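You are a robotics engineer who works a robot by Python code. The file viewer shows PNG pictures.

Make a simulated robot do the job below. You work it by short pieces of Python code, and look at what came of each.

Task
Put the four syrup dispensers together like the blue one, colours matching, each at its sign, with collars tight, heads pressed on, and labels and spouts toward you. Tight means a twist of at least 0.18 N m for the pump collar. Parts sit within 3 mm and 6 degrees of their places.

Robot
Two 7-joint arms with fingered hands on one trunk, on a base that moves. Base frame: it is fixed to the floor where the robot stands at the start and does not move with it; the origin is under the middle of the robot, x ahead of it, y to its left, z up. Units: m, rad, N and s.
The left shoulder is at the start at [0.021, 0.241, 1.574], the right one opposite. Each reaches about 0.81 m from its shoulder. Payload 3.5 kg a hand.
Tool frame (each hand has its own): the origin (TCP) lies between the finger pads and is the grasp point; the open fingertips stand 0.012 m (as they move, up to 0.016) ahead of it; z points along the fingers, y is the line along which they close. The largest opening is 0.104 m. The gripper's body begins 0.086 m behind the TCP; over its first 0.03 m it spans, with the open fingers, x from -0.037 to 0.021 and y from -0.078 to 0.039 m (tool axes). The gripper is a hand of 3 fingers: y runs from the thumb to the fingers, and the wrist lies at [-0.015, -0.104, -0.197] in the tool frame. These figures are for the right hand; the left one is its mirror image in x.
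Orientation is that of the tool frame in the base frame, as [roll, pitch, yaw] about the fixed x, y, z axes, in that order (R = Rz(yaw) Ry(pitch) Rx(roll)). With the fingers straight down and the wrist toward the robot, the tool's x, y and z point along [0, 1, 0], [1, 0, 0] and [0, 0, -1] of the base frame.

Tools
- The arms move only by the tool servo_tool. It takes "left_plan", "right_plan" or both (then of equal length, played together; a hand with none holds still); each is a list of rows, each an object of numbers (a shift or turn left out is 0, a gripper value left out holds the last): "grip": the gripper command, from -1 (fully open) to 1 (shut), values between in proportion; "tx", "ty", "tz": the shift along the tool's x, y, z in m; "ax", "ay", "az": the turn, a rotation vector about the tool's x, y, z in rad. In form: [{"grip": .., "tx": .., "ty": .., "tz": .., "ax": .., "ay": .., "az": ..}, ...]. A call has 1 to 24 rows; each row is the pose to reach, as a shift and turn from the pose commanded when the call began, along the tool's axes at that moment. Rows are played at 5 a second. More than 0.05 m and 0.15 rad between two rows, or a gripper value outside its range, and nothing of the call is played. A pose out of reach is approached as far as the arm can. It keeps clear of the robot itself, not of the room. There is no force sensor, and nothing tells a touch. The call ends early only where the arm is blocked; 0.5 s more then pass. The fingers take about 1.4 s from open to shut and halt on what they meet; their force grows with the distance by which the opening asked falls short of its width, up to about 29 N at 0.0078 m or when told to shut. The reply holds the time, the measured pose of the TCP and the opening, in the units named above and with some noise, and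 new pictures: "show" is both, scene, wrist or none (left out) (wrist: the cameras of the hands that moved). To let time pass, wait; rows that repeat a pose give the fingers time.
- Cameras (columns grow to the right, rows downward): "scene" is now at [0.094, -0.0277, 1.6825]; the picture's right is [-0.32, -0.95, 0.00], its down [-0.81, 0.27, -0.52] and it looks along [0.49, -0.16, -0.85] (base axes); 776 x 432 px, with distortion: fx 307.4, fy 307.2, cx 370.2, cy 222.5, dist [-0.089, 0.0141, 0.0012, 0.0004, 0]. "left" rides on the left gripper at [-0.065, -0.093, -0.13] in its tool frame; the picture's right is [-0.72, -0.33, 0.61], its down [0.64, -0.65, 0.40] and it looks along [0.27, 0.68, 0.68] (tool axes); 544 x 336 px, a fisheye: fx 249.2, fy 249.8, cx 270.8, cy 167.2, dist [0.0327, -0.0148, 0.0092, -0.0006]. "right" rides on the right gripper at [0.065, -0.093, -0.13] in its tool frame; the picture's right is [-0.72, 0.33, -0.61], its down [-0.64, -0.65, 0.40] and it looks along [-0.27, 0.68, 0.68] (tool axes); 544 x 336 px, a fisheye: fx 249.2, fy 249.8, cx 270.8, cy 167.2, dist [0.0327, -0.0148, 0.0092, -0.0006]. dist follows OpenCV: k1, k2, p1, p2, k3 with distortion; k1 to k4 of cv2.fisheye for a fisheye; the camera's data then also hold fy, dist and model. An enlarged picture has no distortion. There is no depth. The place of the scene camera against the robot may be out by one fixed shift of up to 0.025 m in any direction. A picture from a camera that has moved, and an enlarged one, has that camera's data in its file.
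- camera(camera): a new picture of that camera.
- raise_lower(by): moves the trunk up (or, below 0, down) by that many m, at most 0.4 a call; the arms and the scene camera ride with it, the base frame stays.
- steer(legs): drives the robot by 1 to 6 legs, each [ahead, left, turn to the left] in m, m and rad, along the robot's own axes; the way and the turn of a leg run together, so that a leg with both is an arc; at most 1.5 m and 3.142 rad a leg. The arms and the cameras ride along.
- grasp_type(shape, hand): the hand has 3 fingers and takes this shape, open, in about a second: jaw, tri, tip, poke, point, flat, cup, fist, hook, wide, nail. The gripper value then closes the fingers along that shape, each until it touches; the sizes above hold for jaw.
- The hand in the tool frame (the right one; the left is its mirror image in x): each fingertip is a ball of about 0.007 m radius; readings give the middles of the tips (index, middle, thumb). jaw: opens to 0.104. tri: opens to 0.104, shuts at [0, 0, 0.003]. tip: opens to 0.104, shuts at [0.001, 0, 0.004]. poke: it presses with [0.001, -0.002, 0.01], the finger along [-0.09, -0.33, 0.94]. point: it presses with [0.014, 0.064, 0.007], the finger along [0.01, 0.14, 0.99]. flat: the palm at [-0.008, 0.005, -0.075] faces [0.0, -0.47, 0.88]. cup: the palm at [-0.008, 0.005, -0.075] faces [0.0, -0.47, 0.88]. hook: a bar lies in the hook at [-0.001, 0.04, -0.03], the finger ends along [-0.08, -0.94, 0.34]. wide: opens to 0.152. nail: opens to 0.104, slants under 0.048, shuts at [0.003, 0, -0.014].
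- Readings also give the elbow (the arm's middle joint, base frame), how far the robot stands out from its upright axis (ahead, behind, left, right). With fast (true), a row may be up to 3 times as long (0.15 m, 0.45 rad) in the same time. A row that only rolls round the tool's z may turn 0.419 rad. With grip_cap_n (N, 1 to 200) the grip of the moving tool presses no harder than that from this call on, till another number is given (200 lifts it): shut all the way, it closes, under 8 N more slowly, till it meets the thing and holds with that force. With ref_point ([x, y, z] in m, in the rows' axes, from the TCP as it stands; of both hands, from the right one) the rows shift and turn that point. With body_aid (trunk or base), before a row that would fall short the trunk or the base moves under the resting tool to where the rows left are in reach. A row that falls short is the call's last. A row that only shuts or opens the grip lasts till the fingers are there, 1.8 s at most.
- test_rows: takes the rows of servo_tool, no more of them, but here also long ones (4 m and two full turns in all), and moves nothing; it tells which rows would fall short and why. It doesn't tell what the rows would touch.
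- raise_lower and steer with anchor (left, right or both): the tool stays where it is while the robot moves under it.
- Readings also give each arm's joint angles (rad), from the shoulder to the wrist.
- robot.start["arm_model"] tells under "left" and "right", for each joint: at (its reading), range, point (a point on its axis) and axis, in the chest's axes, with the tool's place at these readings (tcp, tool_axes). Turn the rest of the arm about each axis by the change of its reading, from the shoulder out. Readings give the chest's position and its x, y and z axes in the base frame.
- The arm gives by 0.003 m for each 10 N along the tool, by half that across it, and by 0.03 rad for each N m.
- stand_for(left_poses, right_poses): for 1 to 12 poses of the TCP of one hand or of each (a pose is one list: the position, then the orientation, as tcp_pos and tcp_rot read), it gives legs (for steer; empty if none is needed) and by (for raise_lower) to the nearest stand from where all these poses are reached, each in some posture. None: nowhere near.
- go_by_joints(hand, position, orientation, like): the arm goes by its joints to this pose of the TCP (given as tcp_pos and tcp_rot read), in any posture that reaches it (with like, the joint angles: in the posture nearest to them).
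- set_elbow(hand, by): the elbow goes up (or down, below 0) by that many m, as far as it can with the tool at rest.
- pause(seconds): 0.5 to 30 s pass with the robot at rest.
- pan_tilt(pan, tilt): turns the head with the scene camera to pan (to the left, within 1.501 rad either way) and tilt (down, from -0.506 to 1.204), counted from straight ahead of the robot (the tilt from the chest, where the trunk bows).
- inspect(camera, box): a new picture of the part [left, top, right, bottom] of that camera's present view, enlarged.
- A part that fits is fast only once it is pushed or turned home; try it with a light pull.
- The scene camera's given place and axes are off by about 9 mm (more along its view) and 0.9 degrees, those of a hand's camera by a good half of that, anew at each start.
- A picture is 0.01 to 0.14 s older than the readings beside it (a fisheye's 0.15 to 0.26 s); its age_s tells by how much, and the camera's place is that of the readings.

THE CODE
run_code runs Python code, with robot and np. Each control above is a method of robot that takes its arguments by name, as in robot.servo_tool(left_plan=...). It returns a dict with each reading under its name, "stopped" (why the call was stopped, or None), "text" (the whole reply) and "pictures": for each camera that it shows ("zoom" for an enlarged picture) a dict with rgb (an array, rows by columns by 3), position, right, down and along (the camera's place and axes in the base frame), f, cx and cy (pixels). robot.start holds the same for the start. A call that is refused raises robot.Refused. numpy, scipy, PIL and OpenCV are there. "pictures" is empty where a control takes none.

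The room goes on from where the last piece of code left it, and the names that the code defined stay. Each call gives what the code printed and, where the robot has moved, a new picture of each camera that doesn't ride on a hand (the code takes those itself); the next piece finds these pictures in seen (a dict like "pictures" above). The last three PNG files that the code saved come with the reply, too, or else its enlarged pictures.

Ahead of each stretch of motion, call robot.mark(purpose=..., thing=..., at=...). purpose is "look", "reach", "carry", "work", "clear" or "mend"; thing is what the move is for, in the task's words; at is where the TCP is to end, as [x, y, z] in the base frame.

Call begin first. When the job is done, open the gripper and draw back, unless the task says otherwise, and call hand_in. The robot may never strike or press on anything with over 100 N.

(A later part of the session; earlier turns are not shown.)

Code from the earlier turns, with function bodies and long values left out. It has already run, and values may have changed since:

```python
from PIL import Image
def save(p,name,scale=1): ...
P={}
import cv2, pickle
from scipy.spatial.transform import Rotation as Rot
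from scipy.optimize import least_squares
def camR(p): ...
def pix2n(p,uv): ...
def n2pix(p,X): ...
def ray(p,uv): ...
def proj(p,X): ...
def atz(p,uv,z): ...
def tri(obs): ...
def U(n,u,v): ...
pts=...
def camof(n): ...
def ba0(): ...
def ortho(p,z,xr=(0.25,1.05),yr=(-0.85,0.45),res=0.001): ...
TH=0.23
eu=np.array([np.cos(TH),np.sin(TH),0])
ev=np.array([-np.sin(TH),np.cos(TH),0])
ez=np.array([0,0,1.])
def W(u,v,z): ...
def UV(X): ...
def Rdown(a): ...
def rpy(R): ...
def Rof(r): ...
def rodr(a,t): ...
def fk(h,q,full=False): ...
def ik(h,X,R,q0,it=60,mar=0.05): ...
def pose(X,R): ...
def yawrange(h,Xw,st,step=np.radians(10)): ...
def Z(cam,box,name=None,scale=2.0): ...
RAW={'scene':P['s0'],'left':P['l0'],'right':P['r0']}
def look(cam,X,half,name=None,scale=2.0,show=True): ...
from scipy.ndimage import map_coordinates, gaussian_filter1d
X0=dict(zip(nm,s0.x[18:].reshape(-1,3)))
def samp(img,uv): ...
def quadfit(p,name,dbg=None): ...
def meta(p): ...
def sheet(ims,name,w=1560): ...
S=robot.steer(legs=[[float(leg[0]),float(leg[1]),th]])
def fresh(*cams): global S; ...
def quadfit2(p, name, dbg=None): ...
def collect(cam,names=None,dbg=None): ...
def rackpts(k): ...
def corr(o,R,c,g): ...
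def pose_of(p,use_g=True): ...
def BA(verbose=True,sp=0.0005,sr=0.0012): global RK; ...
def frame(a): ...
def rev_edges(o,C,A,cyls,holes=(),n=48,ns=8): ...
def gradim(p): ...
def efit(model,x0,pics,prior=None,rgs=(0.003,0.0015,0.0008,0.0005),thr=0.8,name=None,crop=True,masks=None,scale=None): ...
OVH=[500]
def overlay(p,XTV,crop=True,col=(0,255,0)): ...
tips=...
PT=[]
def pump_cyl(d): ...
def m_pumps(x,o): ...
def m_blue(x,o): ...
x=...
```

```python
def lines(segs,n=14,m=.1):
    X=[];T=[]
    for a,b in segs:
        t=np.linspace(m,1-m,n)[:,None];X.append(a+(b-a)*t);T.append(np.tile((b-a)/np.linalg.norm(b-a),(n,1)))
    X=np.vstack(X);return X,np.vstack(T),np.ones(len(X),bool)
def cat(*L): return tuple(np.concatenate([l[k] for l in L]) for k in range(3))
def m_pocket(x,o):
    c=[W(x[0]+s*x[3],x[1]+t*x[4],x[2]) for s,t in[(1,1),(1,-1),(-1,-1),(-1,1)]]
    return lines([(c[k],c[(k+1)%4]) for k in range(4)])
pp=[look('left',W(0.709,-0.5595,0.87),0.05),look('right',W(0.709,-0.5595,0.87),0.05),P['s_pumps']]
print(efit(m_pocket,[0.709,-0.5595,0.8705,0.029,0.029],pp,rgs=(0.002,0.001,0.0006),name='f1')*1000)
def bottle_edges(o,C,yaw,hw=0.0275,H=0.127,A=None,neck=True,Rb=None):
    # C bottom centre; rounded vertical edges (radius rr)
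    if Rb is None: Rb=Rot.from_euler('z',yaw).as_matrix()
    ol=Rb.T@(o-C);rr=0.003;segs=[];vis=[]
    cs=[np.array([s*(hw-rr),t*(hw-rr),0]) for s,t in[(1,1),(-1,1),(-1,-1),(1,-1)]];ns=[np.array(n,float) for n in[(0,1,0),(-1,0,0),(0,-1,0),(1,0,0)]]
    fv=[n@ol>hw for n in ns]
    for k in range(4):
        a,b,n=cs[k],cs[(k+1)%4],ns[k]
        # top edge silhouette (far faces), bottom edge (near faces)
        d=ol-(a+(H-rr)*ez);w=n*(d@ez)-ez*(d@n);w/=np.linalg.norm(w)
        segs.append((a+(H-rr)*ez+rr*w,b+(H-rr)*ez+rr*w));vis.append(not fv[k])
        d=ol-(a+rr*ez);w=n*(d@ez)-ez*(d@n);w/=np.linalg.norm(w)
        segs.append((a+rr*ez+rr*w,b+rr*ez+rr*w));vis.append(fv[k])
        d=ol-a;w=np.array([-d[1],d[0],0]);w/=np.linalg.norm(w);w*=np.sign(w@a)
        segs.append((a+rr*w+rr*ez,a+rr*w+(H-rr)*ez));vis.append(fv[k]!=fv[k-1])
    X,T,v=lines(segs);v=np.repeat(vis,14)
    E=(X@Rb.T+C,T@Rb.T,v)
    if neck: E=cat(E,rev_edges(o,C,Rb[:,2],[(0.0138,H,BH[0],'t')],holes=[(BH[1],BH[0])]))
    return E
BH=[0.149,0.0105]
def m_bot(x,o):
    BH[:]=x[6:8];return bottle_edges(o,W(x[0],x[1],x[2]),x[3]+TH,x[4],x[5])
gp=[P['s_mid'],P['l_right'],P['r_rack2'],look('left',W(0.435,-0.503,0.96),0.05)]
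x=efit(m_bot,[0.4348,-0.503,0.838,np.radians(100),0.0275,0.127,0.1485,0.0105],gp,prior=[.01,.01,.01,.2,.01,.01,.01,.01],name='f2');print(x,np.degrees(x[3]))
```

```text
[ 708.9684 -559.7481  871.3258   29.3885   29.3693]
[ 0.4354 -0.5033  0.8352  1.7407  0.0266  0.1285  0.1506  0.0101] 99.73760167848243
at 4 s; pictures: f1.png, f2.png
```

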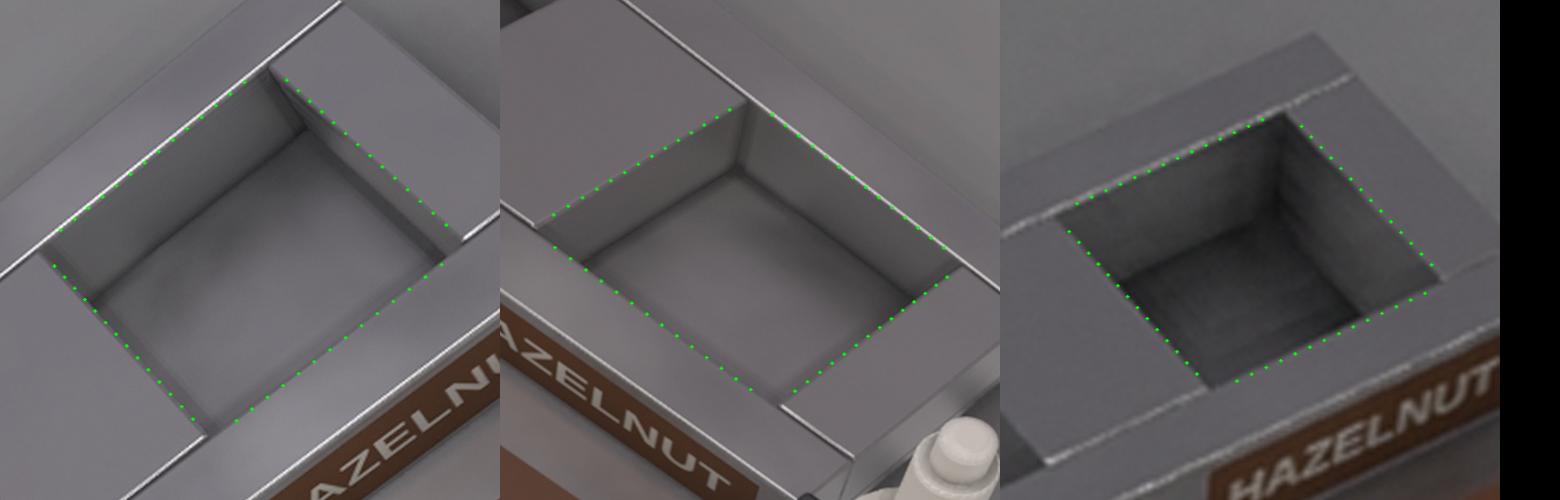

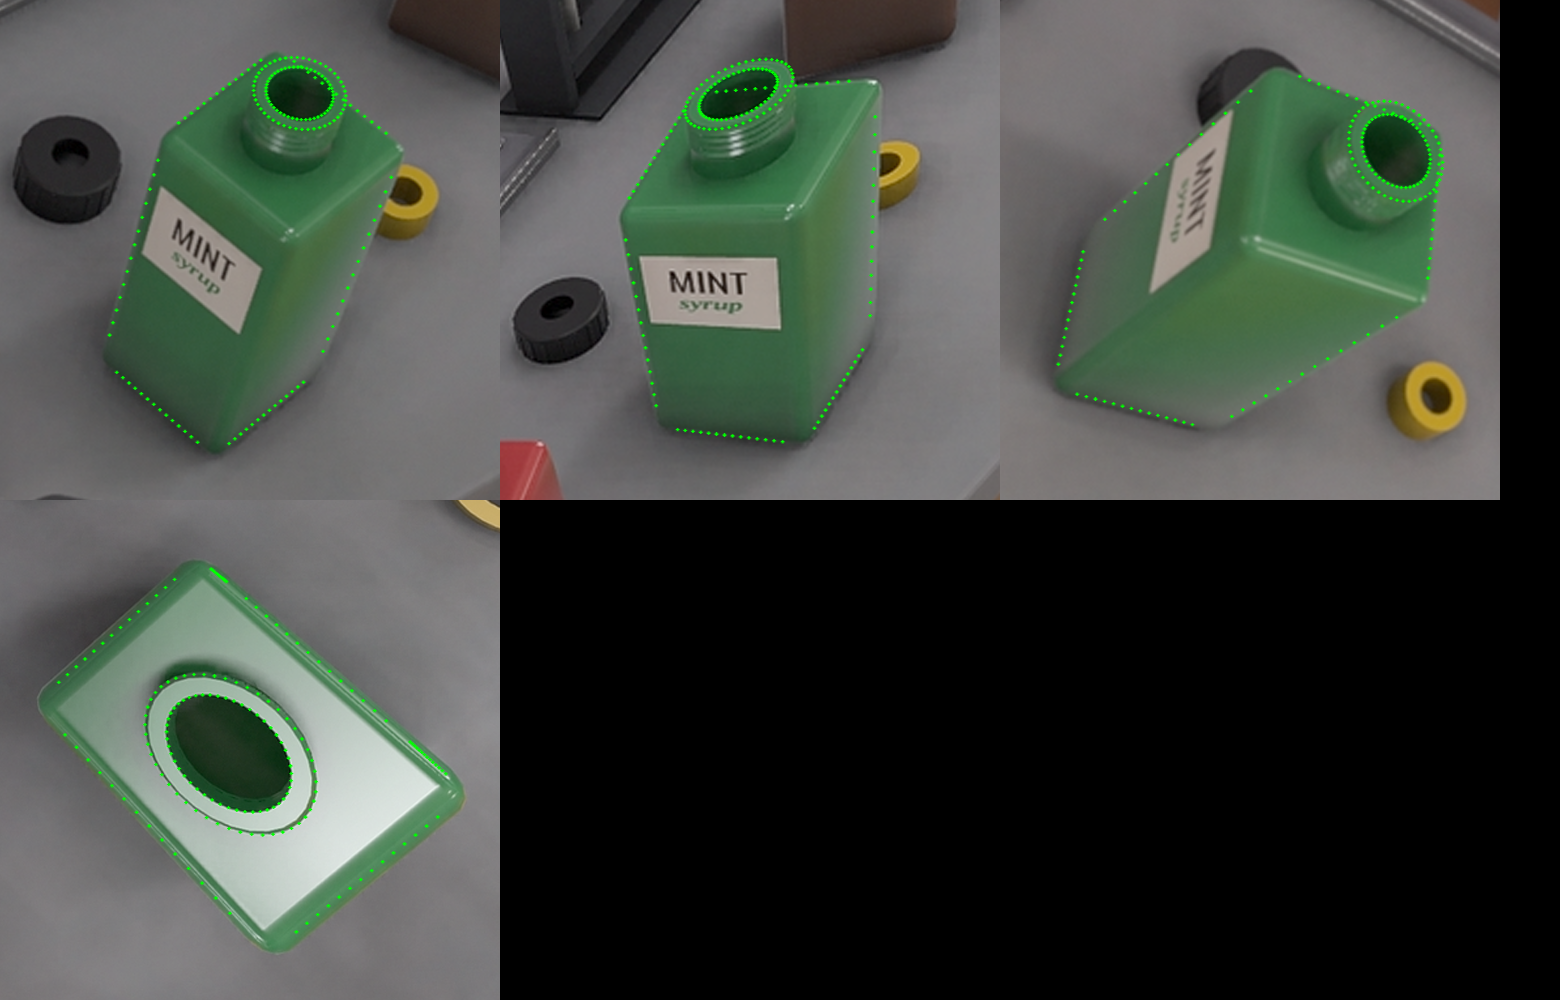

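```python
def bottle_edges(o,C,yaw,hx=0.028,hy=0.025,H=0.128,neck=True,Rb=None):
    if Rb is None: Rb=Rot.from_euler('z',yaw).as_matrix()
    ol=Rb.T@(o-C);rr=0.003;segs=[];vis=[]
    cs=[np.array([s*(hx-rr),t*(hy-rr),0]) for s,t in[(1,1),(-1,1),(-1,-1),(1,-1)]];ns=[np.array(n,float) for n in[(0,1,0),(-1,0,0),(0,-1,0),(1,0,0)]]
    fv=[n@ol>h for n,h in zip(ns,(hy,hx,hy,hx))]
    for k in range(4):
        a,b,n=cs[k],cs[(k+1)%4],ns[k]
        d=ol-(a+(H-rr)*ez);w=n*(d@ez)-ez*(d@n);w/=np.linalg.norm(w)
        segs.append((a+(H-rr)*ez+rr*w,b+(H-rr)*ez+rr*w));vis.append(not fv[k])
        d=ol-(a+rr*ez);w=n*(d@ez)-ez*(d@n);w/=np.linalg.norm(w)
        segs.append((a+rr*ez+rr*w,b+rr*ez+rr*w));vis.append(fv[k])
        d=ol-a;w=np.array([-d[1],d[0],0]);w/=np.linalg.norm(w);w*=np.sign(w@a)
        segs.append((a+rr*w+rr*ez,a+rr*w+(H-rr)*ez));vis.append(fv[k]!=fv[k-1])
    X,T,v=lines(segs);v=np.repeat(vis,14)
    E=(X@Rb.T+C,T@Rb.T,v)
    if neck: E=cat(E,rev_edges(o,C,Rb[:,2],[(0.0138,H,BH[0],'t')],holes=[(BH[1],BH[0])]))
    return E
def m_bot(x,o):
    BH[:]=x[7:9];return bottle_edges(o,W(x[0],x[1],x[2]),x[3]+TH,x[4],x[5],x[6])
OVH[0]=390
x=efit(m_bot,[0.4354,-0.5033,0.837,np.radians(100),0.028,0.025,0.128,0.149,0.0101],gp,prior=[.01,.01,.01,.2,.01,.01,.01,.01,.01],name='f2');print(x,np.degrees(x[3]))
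OVH[0]=500
def m_pfloor(x,o):
    c=[W(x[0]+s*x[3],x[1]+t*x[4],x[2]) for s,t in[(1,1),(1,-1),(-1,-1),(-1,1)]]
    X,T,v=lines([(c[k],c[(k+1)%4]) for k in range(4)]);Y=UV(X+(o-X)*((0.8713-X[:,2])/(o[2]-X[:,2]))[:,None])
    return X,T,(abs(Y[:,0]-0.709)<0.029)&(abs(Y[:,1]+0.5597)<0.029)
print(efit(m_pfloor,[0.709,-0.5597,0.8415,0.029,0.028],pp,prior=[.0002,.0002,.002,.01,.01],rgs=(0.002,0.001,0.0006),name='f1')*1000)
```

```text
[ 0.4354 -0.5033  0.8351  1.742   0.0266  0.0264  0.1289  0.1507  0.0101] 99.80702697657092
[ 708.9998 -559.6877  842.7201   28.4596   29.0713]
at 4 s; pictures: f2.png, f1.png
```

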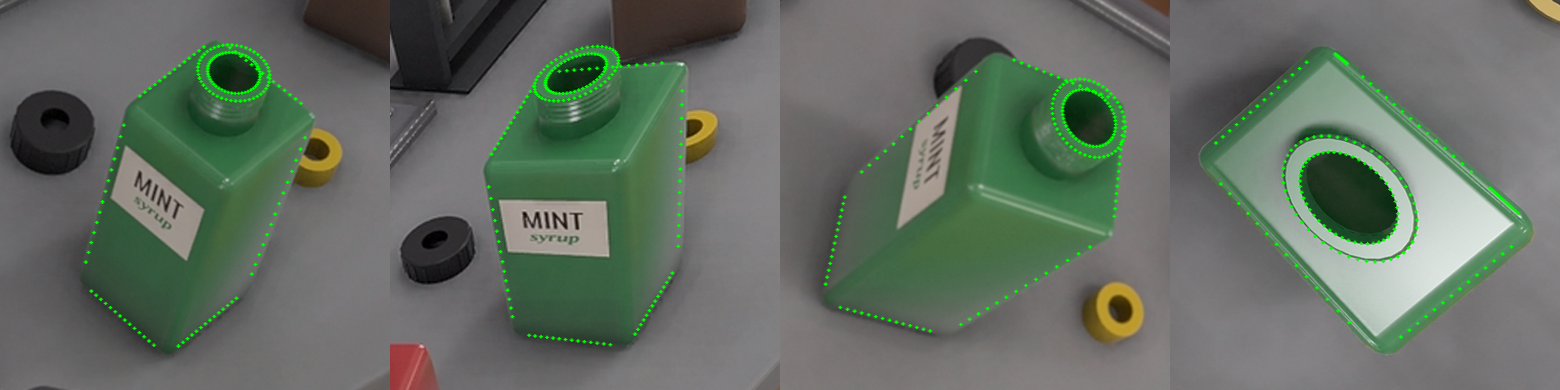

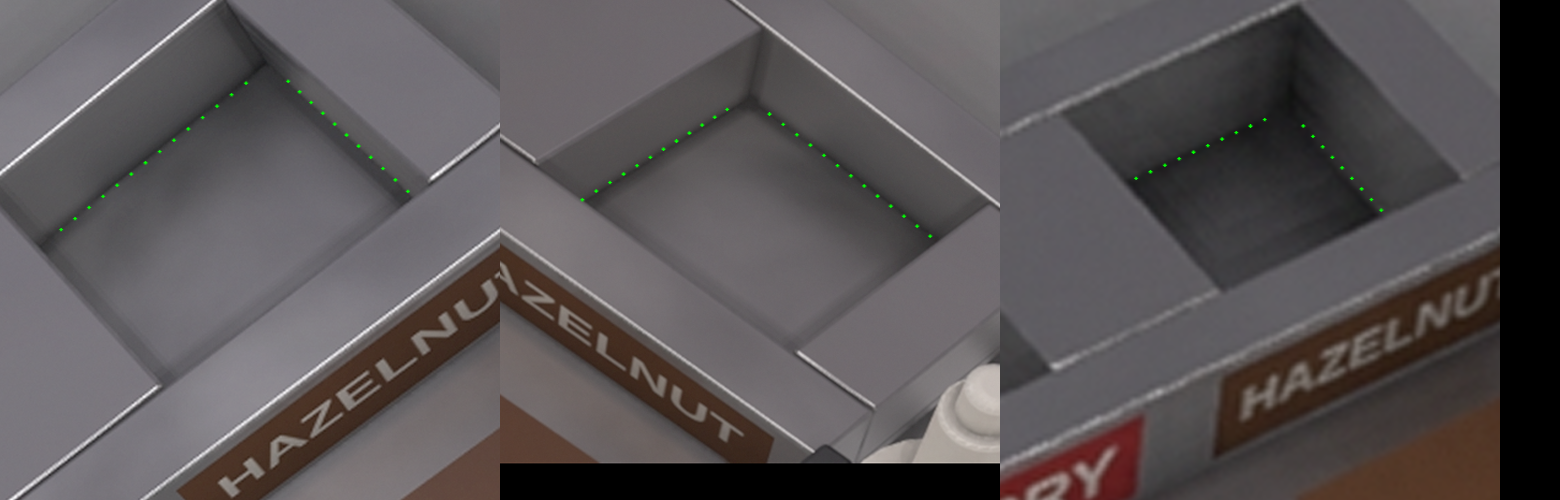

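```python
RR=[0.004]
import types
src_rr=0.003
def bottle_edges(o,C,yaw,hx=0.0278,hy=0.0278,H=0.126,neck=True,Rb=None):
    if Rb is None: Rb=Rot.from_euler('z',yaw).as_matrix()
    ol=Rb.T@(o-C);rr=RR[0];segs=[];vis=[]
    cs=[np.array([s*(hx-rr),t*(hy-rr),0]) for s,t in[(1,1),(-1,1),(-1,-1),(1,-1)]];ns=[np.array(n,float) for n in[(0,1,0),(-1,0,0),(0,-1,0),(1,0,0)]]
    fv=[n@ol>h for n,h in zip(ns,(hy,hx,hy,hx))]
    for k in range(4):
        a,b,n=cs[k],cs[(k+1)%4],ns[k]
        d=ol-(a+(H-rr)*ez);w=n*(d@ez)-ez*(d@n);w/=np.linalg.norm(w)
        segs.append((a+(H-rr)*ez+rr*w,b+(H-rr)*ez+rr*w));vis.append(not fv[k])
        d=ol-(a+rr*ez);w=n*(d@ez)-ez*(d@n);w/=np.linalg.norm(w)
        segs.append((a+rr*ez+rr*w,b+rr*ez+rr*w));vis.append(fv[k])
        d=ol-a;w=np.array([-d[1],d[0],0]);w/=np.linalg.norm(w);w*=np.sign(w@a)
        segs.append((a+rr*w+rr*ez,a+rr*w+(H-rr)*ez));vis.append(fv[k]!=fv[k-1])
    X,T,v=lines(segs);v=np.repeat(vis,14)
    E=(X@Rb.T+C,T@Rb.T,v)
    if neck: E=cat(E,rev_edges(o,C,Rb[:,2],[(0.0138,H,BH[0],'t')],holes=[(BH[1],BH[0])]))
    return E
def m_bot(x,o):
    BH[:]=x[7:9];RR[0]=x[9];return bottle_edges(o,W(x[0],x[1],x[2]),x[3]+TH,x[4],x[5],x[6])
OVH[0]=390
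x=efit(m_bot,[0.4354,-0.5033,0.837,np.radians(100),0.0278,0.0278,0.126,0.149,0.0101,0.005],gp,prior=[.01,.01,.01,.2,.01,.01,.01,.01,.01,.003],rgs=(0.0012,0.0008,0.0005),name='f2');print(x,np.degrees(x[3]))
BD=x.copy()
def m_bot2(x,o): return bottle_edges(o,W(x[0],x[1],x[2]),x[3]+TH,BD[4:6].mean(),BD[4:6].mean(),BD[6])
ims=[];BOT={}
for k,uv,a,pl in[('Y',(0.4477,-0.2336),88,['l_right','l_heads','r_rack1']),('R',(0.436,-0.3504),118,['l_right','s_mid','r0']),('B',(0.5065,-0.6846),110,['s_pumps','r_rack2','l_right'])]:
    pics=[P[n] for n in pl]
    if k=='B': P['r1_bB']=look('right',W(*uv,0.96),0.05);pics.append(P['r1_bB'])
    x=efit(m_bot2,[*uv,BD[2],np.radians(a)],pics,prior=[.002,.002,.002,.3],rgs=(0.006,0.004,0.002,0.001,0.0005),name=ims);print(k,x,np.degrees(x[3]));BOT[k]=x
BOT['G']=BD[:4]
sheet(ims,'f1.png')
```

```text
[ 0.4354 -0.5033  0.837   1.7416  0.028   0.0281  0.126   0.1488  0.0101  0.0053] 99.78889731264763
Y [ 0.448  -0.2334  0.838   1.6091] 92.19195963256011
R [ 0.4364 -0.3507  0.8371  1.9094] 109.4027327992001
B [ 0.5077 -0.6865  0.8362  2.0152] 115.46120777840014
at 4 s; pictures: f2.png, f1.png
```

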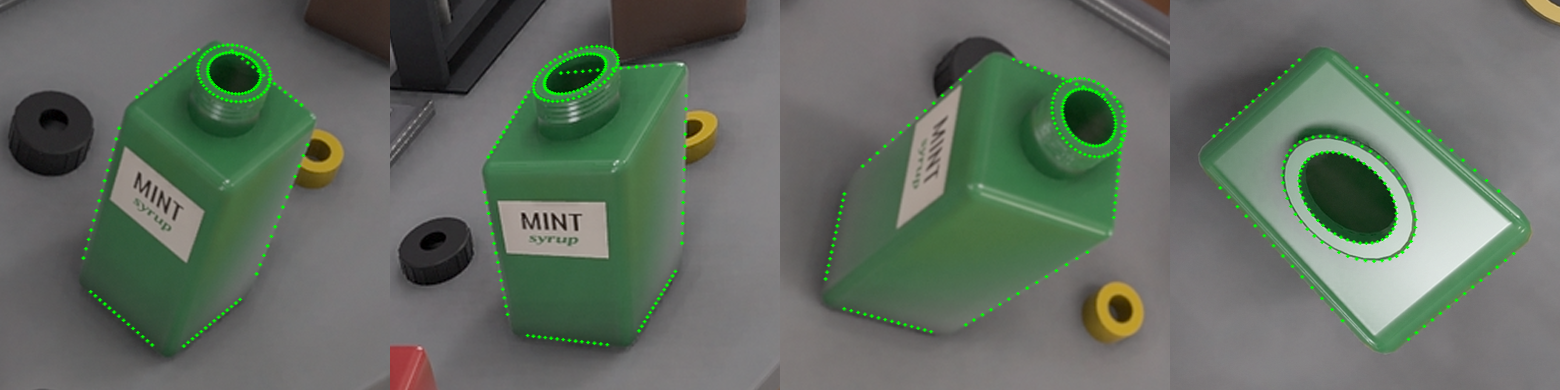

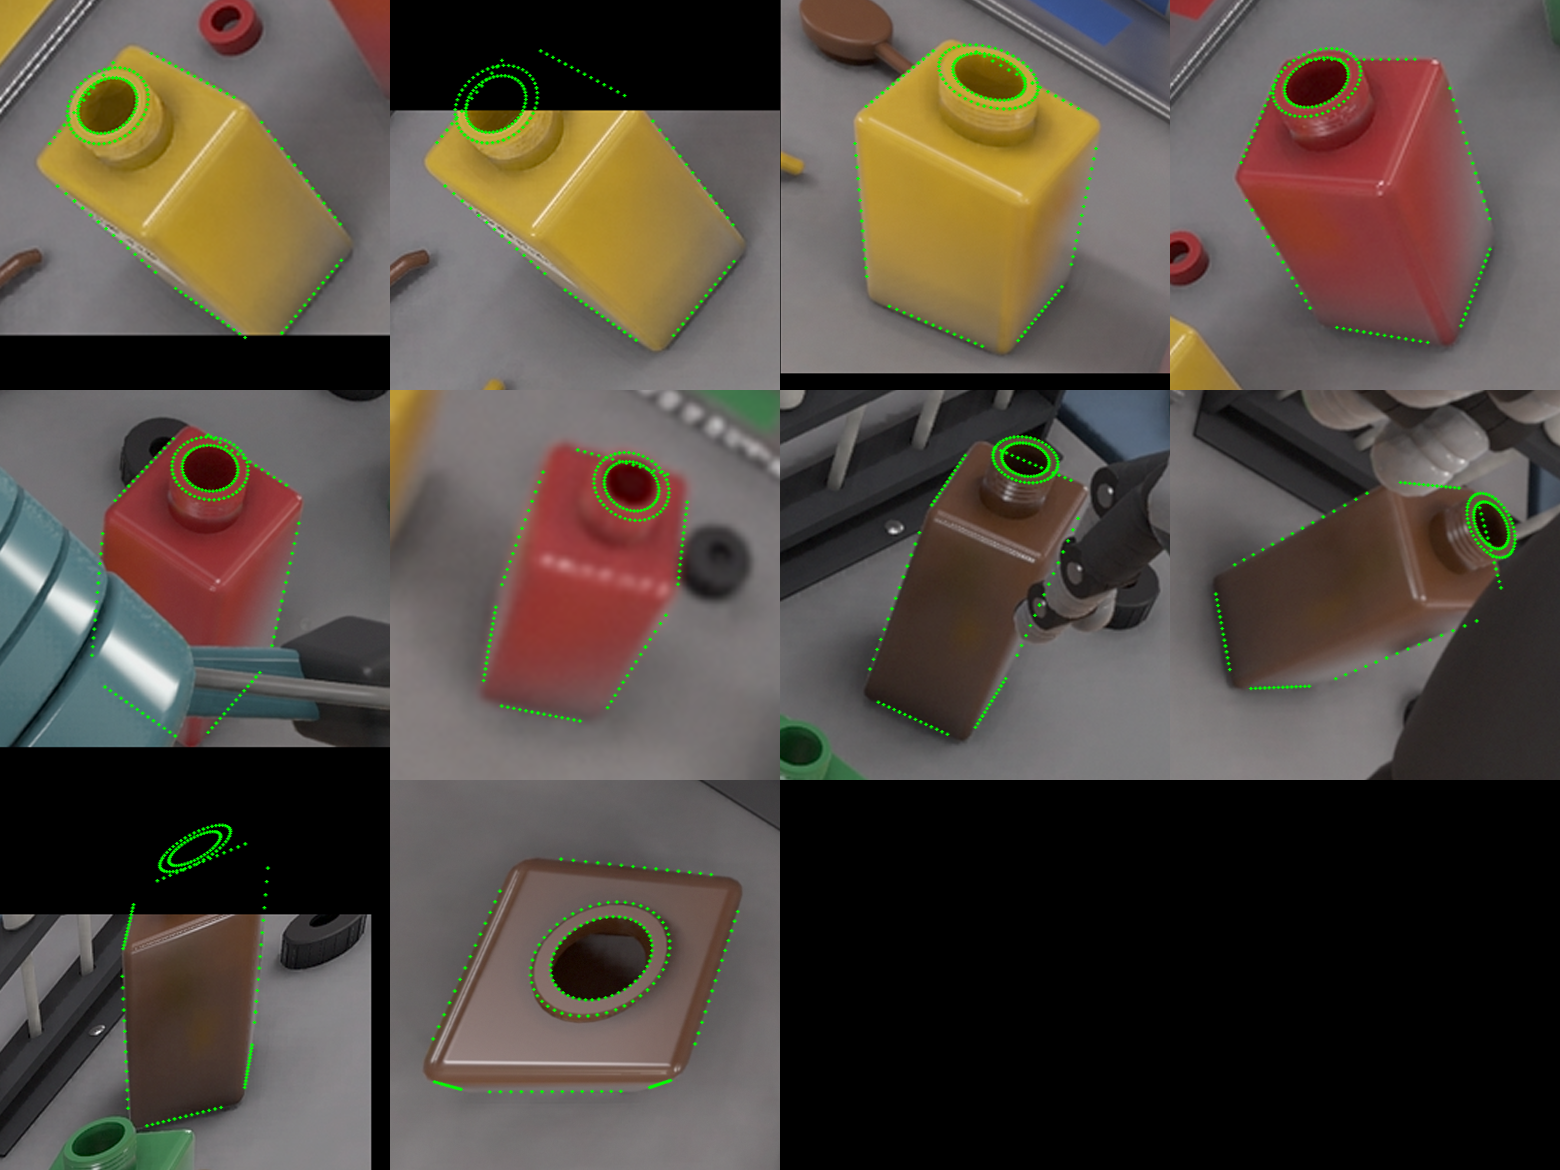

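```python
def labelquad(b,a):
    n=np.array([np.cos(TH+a),np.sin(TH+a),0]);t=np.cross(ez,n);c=W(b[0],b[1],0.837)+0.0283*n
    return np.array([c-0.021*t+0.108*ez,c+0.021*t+0.108*ez,c+0.021*t+0.072*ez,c-0.021*t+0.072*ez]),n
for k in 'RB':
    for da in(-np.pi/2,-np.pi):
        q,n=labelquad(BOT[k],BOT[k][3]+da)
        for c in RAW:
            d=RAW[c]['position']-q.mean(0);print(k,round(np.degrees(BOT[k][3]+da)),c,'cos %.2f'%(n@d/np.linalg.norm(d)),np.round(proj(RAW[c],q)).tolist())
Image.fromarray(RAW['left']['rgb']).crop((280,270,440,336)).resize((1280,528),Image.LANCZOS).save('a.png')
# fingertips, open
for h in('left','right'):
    X,R=RAW[h]['tcp']
    for i,t in enumerate(S[h+'_fingertips']): look(h,X+R@np.array(t),0.02,'%s1_tip%d'%(h[0],i),show=False)
ims=[]
for h in('left','right'):
    X,R=RAW[h]['tcp']
    for i,t in enumerate(S[h+'_fingertips']):
        p=P['%s1_tip%d'%(h[0],i)];c=X+R@np.array(t);o,_=pose_of(p,False);e1,e2,a=frame(o-c);tt=np.linspace(0,6.28,60)[:,None]
        Y=c+0.007*(np.cos(tt)*e1+np.sin(tt)*e2);p2=dict(p);p2['grp']=None;ims.append(overlay(p2,(Y,Y,np.ones(60,bool)),False))
sheet(ims,'b.png')
```

```text
R 19 scene cos -0.24 [[327.0, 323.0], [312.0, 334.0], [315.0, 337.0], [329.0, 326.0]]
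R 19 left cos -0.17 [[338.0, 332.0], [321.0, 350.0], [330.0, 346.0], [346.0, 329.0]]
R 19 right cos -0.21 [[-55.0, 120.0], [-71.0, 110.0], [-62.0, 123.0], [-47.0, 133.0]]
R -71 scene cos -0.01 [[342.0, 338.0], [331.0, 323.0], [333.0, 327.0], [343.0, 341.0]]
R -71 left cos 0.33 [[364.0, 351.0], [344.0, 332.0], [352.0, 329.0], [371.0, 346.0]]
R -71 right cos 0.64 [[-71.0, 150.0], [-55.0, 126.0], [-47.0, 138.0], [-61.0, 161.0]]
B 25 scene cos -0.13 [[443.0, 255.0], [432.0, 265.0], [430.0, 271.0], [440.0, 260.0]]
B 25 left cos -0.03 [[485.0, 157.0], [477.0, 183.0], [476.0, 191.0], [483.0, 167.0]]
B 25 right cos -0.17 [[116.0, 239.0], [88.0, 231.0], [88.0, 236.0], [115.0, 243.0]]
B -65 scene cos -0.43 [[459.0, 266.0], [447.0, 255.0], [444.0, 261.0], [456.0, 271.0]]
B -65 left cos -0.45 [[516.0, 163.0], [491.0, 155.0], [489.0, 165.0], [512.0, 173.0]]
B -65 right cos -0.05 [[116.0, 275.0], [121.0, 245.0], [118.0, 248.0], [114.0, 276.0]]
at 4 s; pictures: a.png, b.png
```

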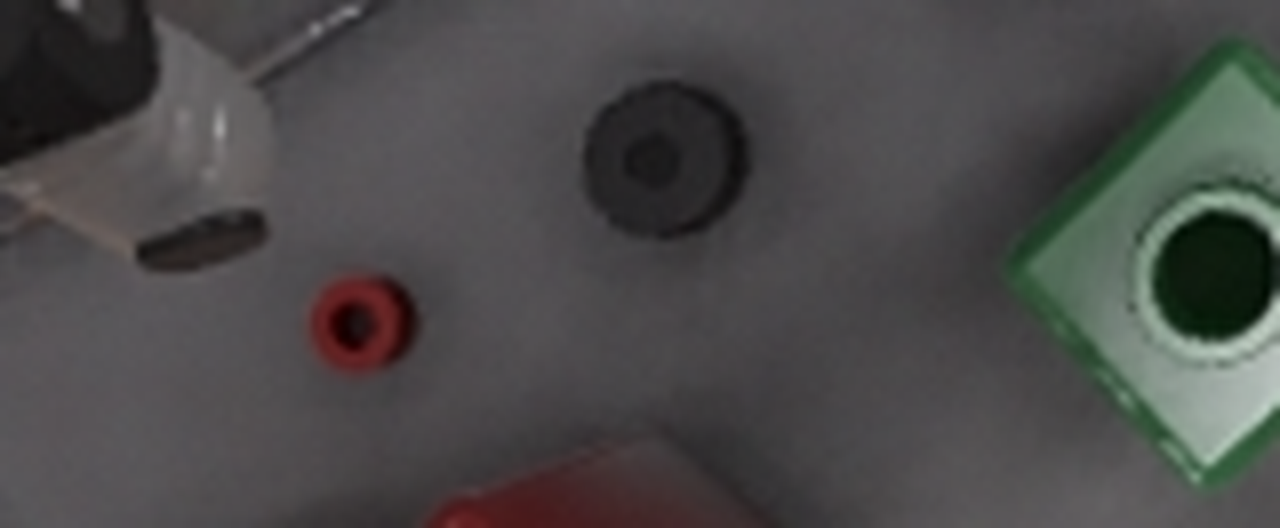

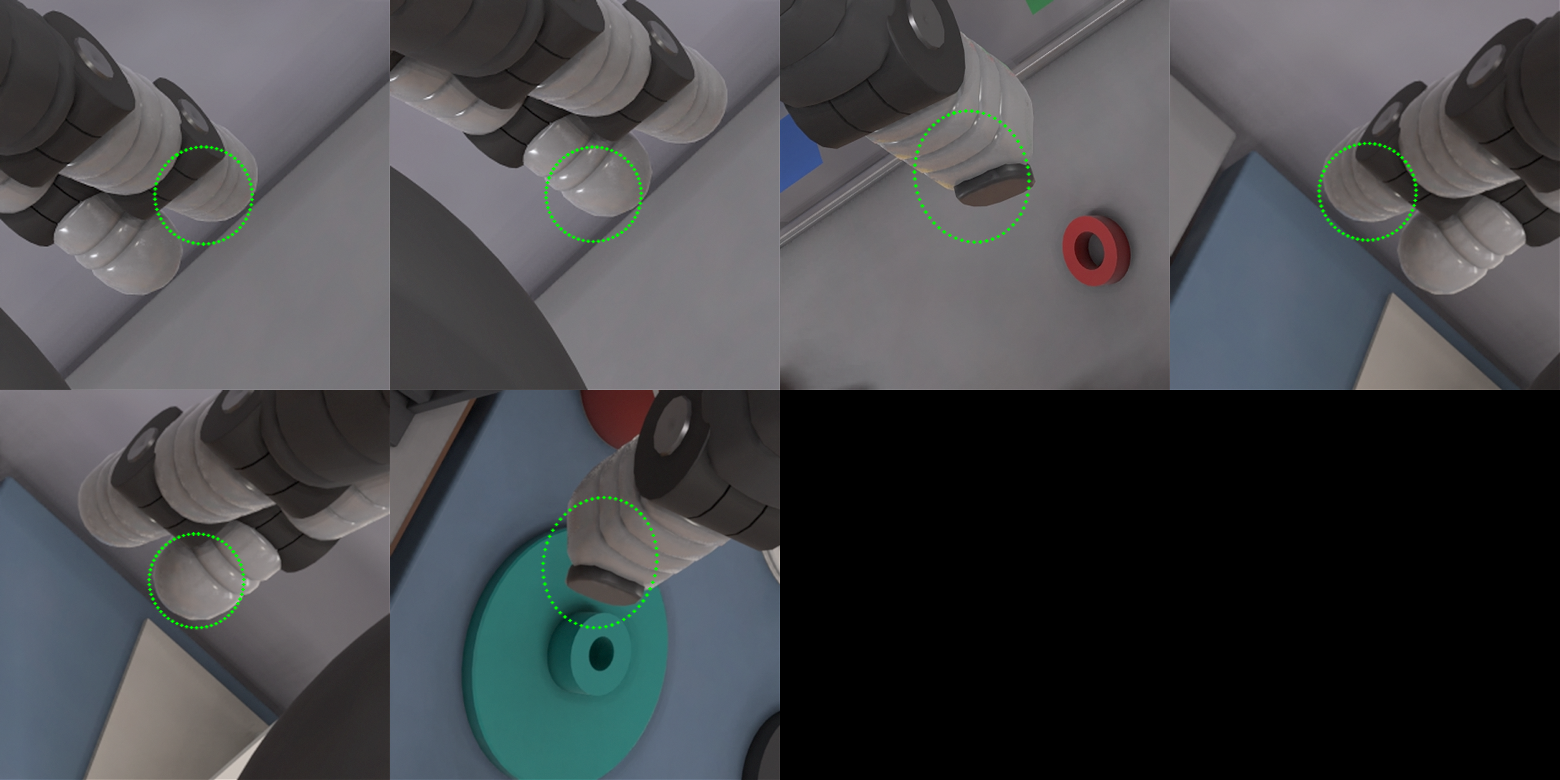

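```python
from scipy.spatial.transform import Slerp
def cur(h): return np.array(S[h+'_tcp_pos']),Rof(S[h+'_tcp_rot'])
def yaw_of(R): 
    y=R[:,1];return (np.arctan2(y[1],y[0])-TH+np.pi)%(2*np.pi)-np.pi
def row(base,X,R,g=None):
    t=base[1].T@(X-base[0]);a=Rot.from_matrix(base[1].T@R).as_rotvec()
    d=dict(tx=float(t[0]),ty=float(t[1]),tz=float(t[2]),ax=float(a[0]),ay=float(a[1]),az=float(a[2]))
    if g is not None: d['grip']=float(np.clip(g,-1,1))
    return d
D=np.radians
def tst(h,wps,dz=0,base=None):
    b=base or cur(h);rows=[row(b,W(u,v,z+dz),Rdown(D(a))) for u,v,z,a in wps]
    try: return robot.test_rows(**{h+'_plan':rows})['text']
    except robot.Refused as e: return 'refused '+str(e)
dz=0.245
print(tst('left',[(0.448,-0.233,1.05,-88),(0.448,-0.233,0.945,-88),(0.448,-0.233,1.0,-88),(0.709,-0.266,1.0,0),(0.709,-0.266,0.948,0),(0.709,-0.266,1.05,0),(0.435,-0.503,1.05,-80),(0.435,-0.503,0.945,-80),(0.435,-0.503,1.0,-80),(0.709,-0.364,1.0,0),(0.709,-0.364,0.948,0),(0.709,-0.364,1.05,0),(0.436,-0.351,1.05,-161),(0.436,-0.351,0.945,-161),(0.436,-0.351,1.0,-161),(0.709,-0.4615,1.0,0),(0.709,-0.4615,0.948,0)],dz))
print(tst('right',[(0.435,-0.503,1.05,10),(0.435,-0.503,0.945,10),(0.435,-0.503,1.0,10),(0.709,-0.364,1.0,90),(0.709,-0.364,0.948,90)],dz))
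print(tst('right',[(0.508,-0.686,1.1,-155),(0.508,-0.686,0.945,-155),(0.508,-0.686,1.0,-155),(0.709,-0.56,1.0,0),(0.709,-0.56,0.948,0)],dz))
print(tst('right',[(0.508,-0.686,1.1,115),(0.508,-0.686,0.945,115),(0.508,-0.686,1.0,115),(0.709,-0.56,1.0,0),(0.709,-0.56,0.948,0)],dz))
print(tst('right',[(0.508,-0.686,1.1,-65),(0.508,-0.686,0.945,-65),(0.508,-0.686,1.0,-65),(0.709,-0.56,1.0,90),(0.709,-0.56,0.948,90)],dz))
```

```text
left hand would fall short: row 7, 8, 9, 10 (row 7: the arm would meet the robot's body; short by 0.077 m and 0.297 rad; another posture of the arm reaches the last pose; with body_aid the robot looks for a place from which the rows are in reach)
left fingertips at the last pose, as now bent (base frame): [[0.854, -0.28, 1.189], [0.851, -0.264, 1.188], [0.738, -0.301, 1.19]]
right hand would fall short: row 1, 2, 3, 4, 5 (row 1: joint 4 at its end (1 is at the shoulder); short by 0.172 m and 0.087 rad; another posture of the arm reaches the last pose; with body_aid the robot looks for a place from which the rows are in reach)
right fingertips at the last pose, as now bent (base frame): [[0.755, -0.137, 1.19], [0.771, -0.133, 1.189], [0.787, -0.25, 1.191]]
right hand would fall short: row 1, 2, 3, 4 (row 1: joint 6, 7 at its end (1 is at the shoulder); short by 0.068 m and 0.908 rad; another posture of the arm reaches the last pose; with body_aid the robot looks for a place from which the rows are in reach)
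right fingertips at the last pose, as now bent (base frame): [[0.874, -0.364, 1.19], [0.878, -0.381, 1.189], [0.761, -0.397, 1.191]]
every row is in reach
right fingertips at the last pose, as now bent (base frame): [[0.874, -0.364, 1.19], [0.878, -0.381, 1.189], [0.761, -0.397, 1.191]]
right hand would fall short: row 1 (row 1: joint 4, 6 at its end (1 is at the shoulder); short by 0.051 m and 0.279 rad; another posture of the arm reaches the last pose; with body_aid the robot looks for a place from which the rows are in reach)
right fingertips at the last pose, as now bent (base frame): [[0.799, -0.328, 1.19], [0.816, -0.324, 1.189], [0.832, -0.441, 1.191]]
at 4 s; pictures: scene
```

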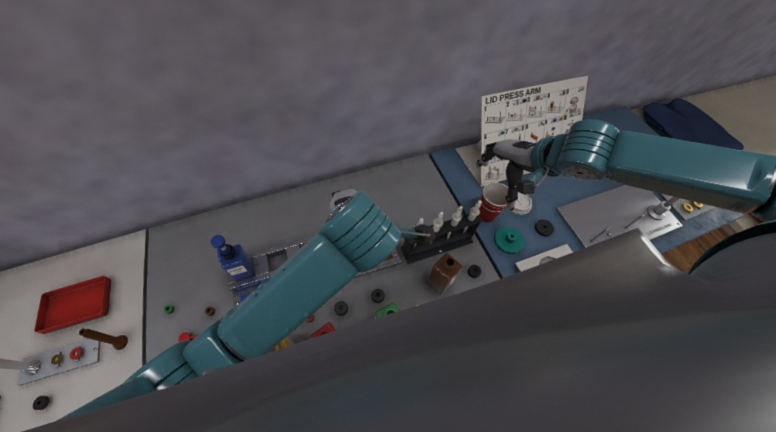

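```python
def t1(h,w,dz): return tst(h,w,dz).split('\n')[0].replace(' (1 is at the shoulder)','').split('; another')[0].split('; with body')[0]
Yp=[(0.448,-0.233,1.02,-88),(0.448,-0.233,0.945,-88),(0.448,-0.233,1.0,-88),(0.709,-0.266,1.0,0),(0.709,-0.266,0.948,0),(0.709,-0.266,1.03,0)]
for dz in(0.12,0.16,0.20):
    print('chest',1.574-dz)
    print(' L Y',t1('left',Yp,dz))
    print(' L G-80',t1('left',Yp+[(0.435,-0.503,1.02,-80),(0.435,-0.503,0.945,-80),(0.435,-0.503,1.0,-80),(0.709,-0.364,1.0,0),(0.709,-0.364,0.948,0)],dz))
    print(' L G-170',t1('left',Yp+[(0.435,-0.503,1.02,-170),(0.435,-0.503,0.945,-170),(0.435,-0.503,1.0,-170),(0.709,-0.364,1.0,-90),(0.709,-0.364,0.948,-90)],dz))
    print(' L R',t1('left',Yp+[(0.436,-0.351,1.02,-161),(0.436,-0.351,0.945,-161),(0.436,-0.351,1.0,-161),(0.709,-0.4615,1.0,0),(0.709,-0.4615,0.948,0)],dz))
    print(' R G10',t1('right',[(0.435,-0.503,1.02,10),(0.435,-0.503,0.945,10),(0.435,-0.503,1.0,10),(0.709,-0.364,1.0,90),(0.709,-0.364,0.948,90)],dz))
    print(' R G-80',t1('right',[(0.435,-0.503,1.02,-80),(0.435,-0.503,0.945,-80),(0.435,-0.503,1.0,-80),(0.709,-0.364,1.0,0),(0.709,-0.364,0.948,0)],dz))
    print(' R B-155',t1('right',[(0.508,-0.686,1.06,-155),(0.508,-0.686,0.945,-155),(0.508,-0.686,1.0,-155),(0.709,-0.56,1.0,0),(0.709,-0.56,0.948,0)],dz))
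    print(' R B-65',t1('right',[(0.508,-0.686,1.06,-65),(0.508,-0.686,0.945,-65),(0.508,-0.686,1.0,-65),(0.709,-0.56,1.0,90),(0.709,-0.56,0.948,90)],dz))
```

```text
chest 1.4540000000000002
 L Y every row is in reach
 L G-80 every row is in reach
 L G-170 left hand would fall short: row 11 (row 11: the arm is stretched; short by 0.029 m and 0.0 rad; the last pose is in reach with the trunk moved by -0.15 m
 L R every row is in reach
 R G10 right hand would fall short: row 4, 5 (row 4: the arm would meet the other arm; short by 0.257 m and 1.169 rad; the last pose is in reach with the trunk moved by -0.2 m
 R G-80 right hand would fall short: row 1, 2, 3, 4, 5 (row 1: the arm would meet the other arm; short by 0.142 m and 0.646 rad; the last pose is in reach with the trunk moved by -0.05 m
 R B-155 right hand would fall short: row 1, 2, 3, 4 (row 1: joint 6, 7 at its end; short by 0.032 m and 0.768 rad
 R B-65 right hand would fall short: row 5 (row 5: the arm is stretched; short by 0.012 m and 0.0 rad; the last pose is in reach with the trunk moved by -0.15 m
chest 1.4140000000000001
 L Y every row is in reach
 L G-80 left hand would fall short: row 7 (row 7: the arm would meet the robot's body; short by 0.01 m and 0.035 rad
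 L G-170 every row is in reach
 L R every row is in reach
 R G10 right hand would fall short: row 1, 3, 4, 5 (row 1: the arm would meet the robot's body; short by 0.03 m and 0.017 rad; the last pose is in reach with the trunk moved by -0.15 m
 R G-80 right hand would fall short: row 1, 2, 3, 4, 5 (row 1: the arm would meet the other arm; short by 0.135 m and 0.628 rad
 R B-155 right hand would fall short: row 1, 2, 3, 4 (row 1: joint 6, 7 at its end; short by 0.037 m and 0.838 rad
 R B-65 every row is in reach
chest 1.374
 L Y every row is in reach
 L G-80 left hand would fall short: row 7, 8, 9, 10 (row 7: the arm would meet the robot's body; short by 0.054 m and 0.209 rad
 L G-170 every row is in reach
 L R every row is in reach
 R G10 right hand would fall short: row 1, 2, 3, 4, 5 (row 1: joint 4 at its end; short by 0.111 m and 0.07 rad
 R G-80 right hand would fall short: row 1, 2, 3, 4, 5 (row 1: the arm would meet the other arm; short by 0.128 m and 0.576 rad
 R B-155 right hand would fall short: row 1, 2, 3, 4 (row 1: joint 6, 7 at its end; short by 0.045 m and 0.873 rad
 R B-65 every row is in reach
at 4 s; pictures: scene
```

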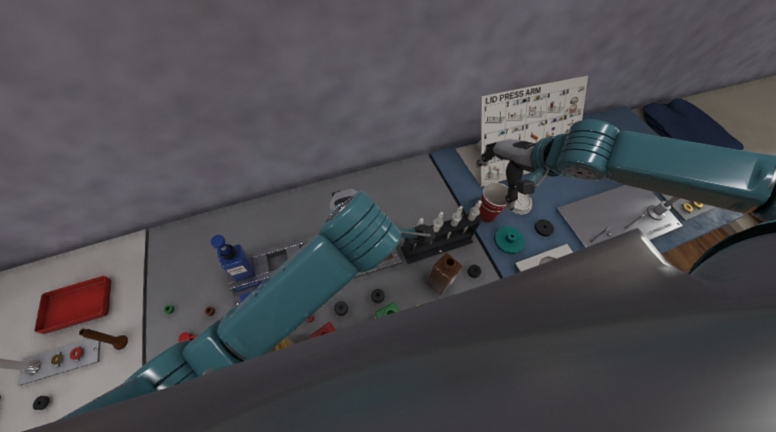

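```python
def st2pose(s):
    return W(*s[:3]),Rot.from_rotvec(s[4]*eu+s[5]*ev).as_matrix()@Rdown(s[3])
YAW={'left':0.0,'right':0.0};GRIP={'left':-1.0,'right':-1.0}
def pose2st(X,R,a0):
    z=R[:,2];ax=np.cross(-ez,z);n=np.linalg.norm(ax);tl=ax/n*np.arcsin(n) if n>1e-9 else np.zeros(3)
    a=yaw_of(Rot.from_rotvec(-tl).as_matrix()@R);a+=2*np.pi*np.round((a0-a)/(2*np.pi))
    return np.r_[UV(X),a,tl@eu,tl@ev]
def state(h):
    s=pose2st(*cur(h),YAW[h]);YAW[h]=s[3];return s
def g_of(w): return 1-2*w/0.104
def wp(u,v,z,a,g=None,r=0.03,sp=0.045,t=(0,0)): return dict(s=np.array([u,v,z,D(a),t[0],t[1]],float),g=g,r=r,sp=sp)
def dist(d): return np.maximum(np.linalg.norm(d[...,:3],axis=-1),np.linalg.norm(d[...,3:6],axis=-1)*0.045/0.14)
def path(h,wps,s0=None,acc=0.016):
    s0=state(h) if s0 is None else s0;g=GRIP[h];K=[np.r_[s0,g]]
    for w in wps:
        g=g if w['g'] is None else w['g'];K.append(np.r_[w['s'],g])
    K=np.array(K);L=np.maximum(dist(np.diff(K,axis=0)),1e-6);pts_=[K[0]];sp=[wps[0]['sp']]
    for i in range(1,len(K)):
        last=i==len(K)-1;r=0 if last else wps[i-1]['r'];r0=min(r,L[i-1]*(1 if i==1 else .5));r1=0 if last else min(r,L[i]*(1 if i==len(K)-2 else .5)*.999)
        a=K[i]+(K[i-1]-K[i])*r0/L[i-1];p0=pts_[-1]
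        for t in np.linspace(0,1,60)[1:]: pts_.append(p0+(a-p0)*t);sp.append(wps[i-1]['sp'])
        if r>0:
            b=K[i]+(K[i+1]-K[i])*r1/L[i]
            for t in np.linspace(0,1,30)[1:]: pts_.append((1-t)**2*a+2*t*(1-t)*K[i]+t*t*b);sp.append(wps[i-1]['sp'])
        elif not last: sp[-1]=min(sp[-1],0.008)
    Pp=np.array(pts_);ds=dist(np.diff(Pp,axis=0))+1e-9;v=np.array(sp,float);v[0]=min(v[0],0.008);v[-1]=min(v[-1],0.004)
    for i in range(1,len(v)): v[i]=min(v[i],np.sqrt(v[i-1]**2+2*acc*ds[i-1]))
    for i in range(len(v)-2,-1,-1): v[i]=min(v[i],np.sqrt(v[i+1]**2+2*acc*ds[i]))
    T=np.r_[0,np.cumsum(2*ds/(v[1:]+v[:-1]))];n=max(1,int(np.ceil(T[-1])))
    tt=np.linspace(0,T[-1],n+1)[1:];return np.array([np.interp(tt,T,Pp[:,k]) for k in range(7)]).T
LOG=[]
def report(hs):
    for h in hs:
        s=state(h);print(h,'uvz',s[:3],'yaw %.1f tilt'%np.degrees(s[3]),np.round(s[4:]*1000,1),'open',S[h+'_opening'],'q',S[h+'_joint angles'])
    print('t',S['clock'],'stopped',S['stopped'],'chest',UV(S['chest position']))
def play(paths,test=False,quiet=False,**kw):
    global S
    n=max(len(p) for p in paths.values());paths={h:np.vstack([p]+[p[-1:]]*(n-len(p))) for h,p in paths.items()}
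    base={h:cur(h) for h in paths}
    if test:
        idx=np.unique(np.round(np.linspace(0,n-1,min(n,24))).astype(int))
        t=robot.test_rows(**{h+'_plan':[row(base[h],*st2pose(s),s[6]) for s in p[idx]] for h,p in paths.items()})['text']
        t='\n'.join(l for l in t.split('\n') if 'fingertips' not in l)
        return t,n
    nc=int(np.ceil(n/24));
    for ch in np.array_split(np.arange(n),nc):
        plans={h+'_plan':[row(base[h],*st2pose(s),s[6]) for s in p[ch]] for h,p in paths.items()}
        r=robot.servo_tool(**plans,**kw);S={**S,**{k:v for k,v in r.items() if k!='pictures'}};LOG.append(S)
        for h,p in paths.items(): base[h]=st2pose(p[ch[-1]]);GRIP[h]=p[ch[-1]][6];YAW[h]=p[ch[-1]][3]
        if r['stopped']: print(r['text']);break
    if not quiet: report(paths)
    return r
def go(purpose,thing,left=None,right=None,**kw):
    ps={h:path(h,w) for h,w in(('left',left),('right',right)) if w}
    t,n=play(ps,test=True)
    if 'short' in t: print('NOT MOVED',t);return None
    main=kw.pop('main',None) or list(ps)[0]
    robot.mark(purpose=purpose,thing=thing,at=list(map(float,W(*ps[main][-1][:3]))))
    return play(ps,**kw)
def upd(r):
    global S
    S={**S,**{k:v for k,v in r.items() if k!='pictures'}};LOG.append(S)
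r=go('reach','vanilla (yellow) bottle',left=[wp(0.448,-0.2334,1.19,-87.8,g=g_of(0.088))],right=[wp(0.56,-0.84,1.26,0)])
if r and not r['stopped']:
    robot.mark(purpose='reach',thing='vanilla (yellow) bottle',at=list(map(float,W(0.448,-0.2334,1.03))))
    upd(robot.raise_lower(by=-0.16));report(['left','right']);print(S['text'])
fresh('scene','left','right');save(RAW['left'],'a.png',2);save(RAW['right'],'b.png',2)
```

```text
left uvz [ 0.4479 -0.233   1.1891] yaw -87.6 tilt [-2.6  0.9] open 0.0907 q [0.604, 1.121, -1.232, 2.257, 1.243, -0.819, -0.552]
right uvz [ 0.5616 -0.8396  1.2607] yaw 0.1 tilt [ 0.  -1.6] open 0.1034 q [-0.131, 1.831, -0.504, 2.077, 0.721, -0.405, 1.119]
t 7.0 stopped None chest [ 0.2021 -0.39    1.5731]
left uvz [ 0.4473 -0.2342  1.0298] yaw -87.4 tilt [-5.7  2.7] open 0.0908 q [0.461, 1.101, -1.059, 2.283, 1.213, -0.888, -0.564]
right uvz [ 0.5611 -0.8398  1.1024] yaw 0.1 tilt [ 0.  -3.6] open 0.1034 q [0.159, 1.785, -0.728, 2.101, 0.794, -0.45, 0.99]
t 9.4 stopped None chest [ 0.2096 -0.3912  1.4131]
clock: 9.4
left_tcp_pos: [0.4889, -0.1261, 1.0298]
left_tcp_rot: [3.136, 0.003, 0.275]
left_opening: 0.0908
left_shape: jaw
left_fingertips: [[-0.0059, 0.0472, 0.0066], [0.0109, 0.0507, 0.0038], [0.0002, -0.0518, 0.0037]]
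left_joint angles: [0.461, 1.101, -1.059, 2.283, 1.213, -0.888, -0.564]
left_elbow: [0.2815, 0.1756, 1.2741]
right_tcp_pos: [0.7378, -0.6898, 1.1024]
right_tcp_rot: [3.138, 0.0, 1.803]
right_opening: 0.1034
right_shape: jaw
right_fingertips: [[0.0051, 0.0573, 0.0033], [-0.0108, 0.0593, 0.0044], [0.001, -0.0592, 0.0018]]
right_joint angles: [0.159, 1.785, -0.728, 2.101, 0.794, -0.45, 0.99]
right_elbow: [0.4456, -0.8528, 1.461]
trunk travel left (down, up): [-0.508, 0.246]
robot x, y, heading: [0.2875, -0.3351, 0.219]
stands out: [0.438, 0.24, 0.567, 0.605]
chest position: [0.2933, -0.3331, 1.4131]
chest axes: [[0.9754, 0.2197, -0.0206], [-0.2197, 0.9756, 0.0], [0.0201, 0.0045, 0.9998]]
head pan, tilt: [-0.321, 1.025]
at 9 s; pictures: scene, a.png, b.png
```

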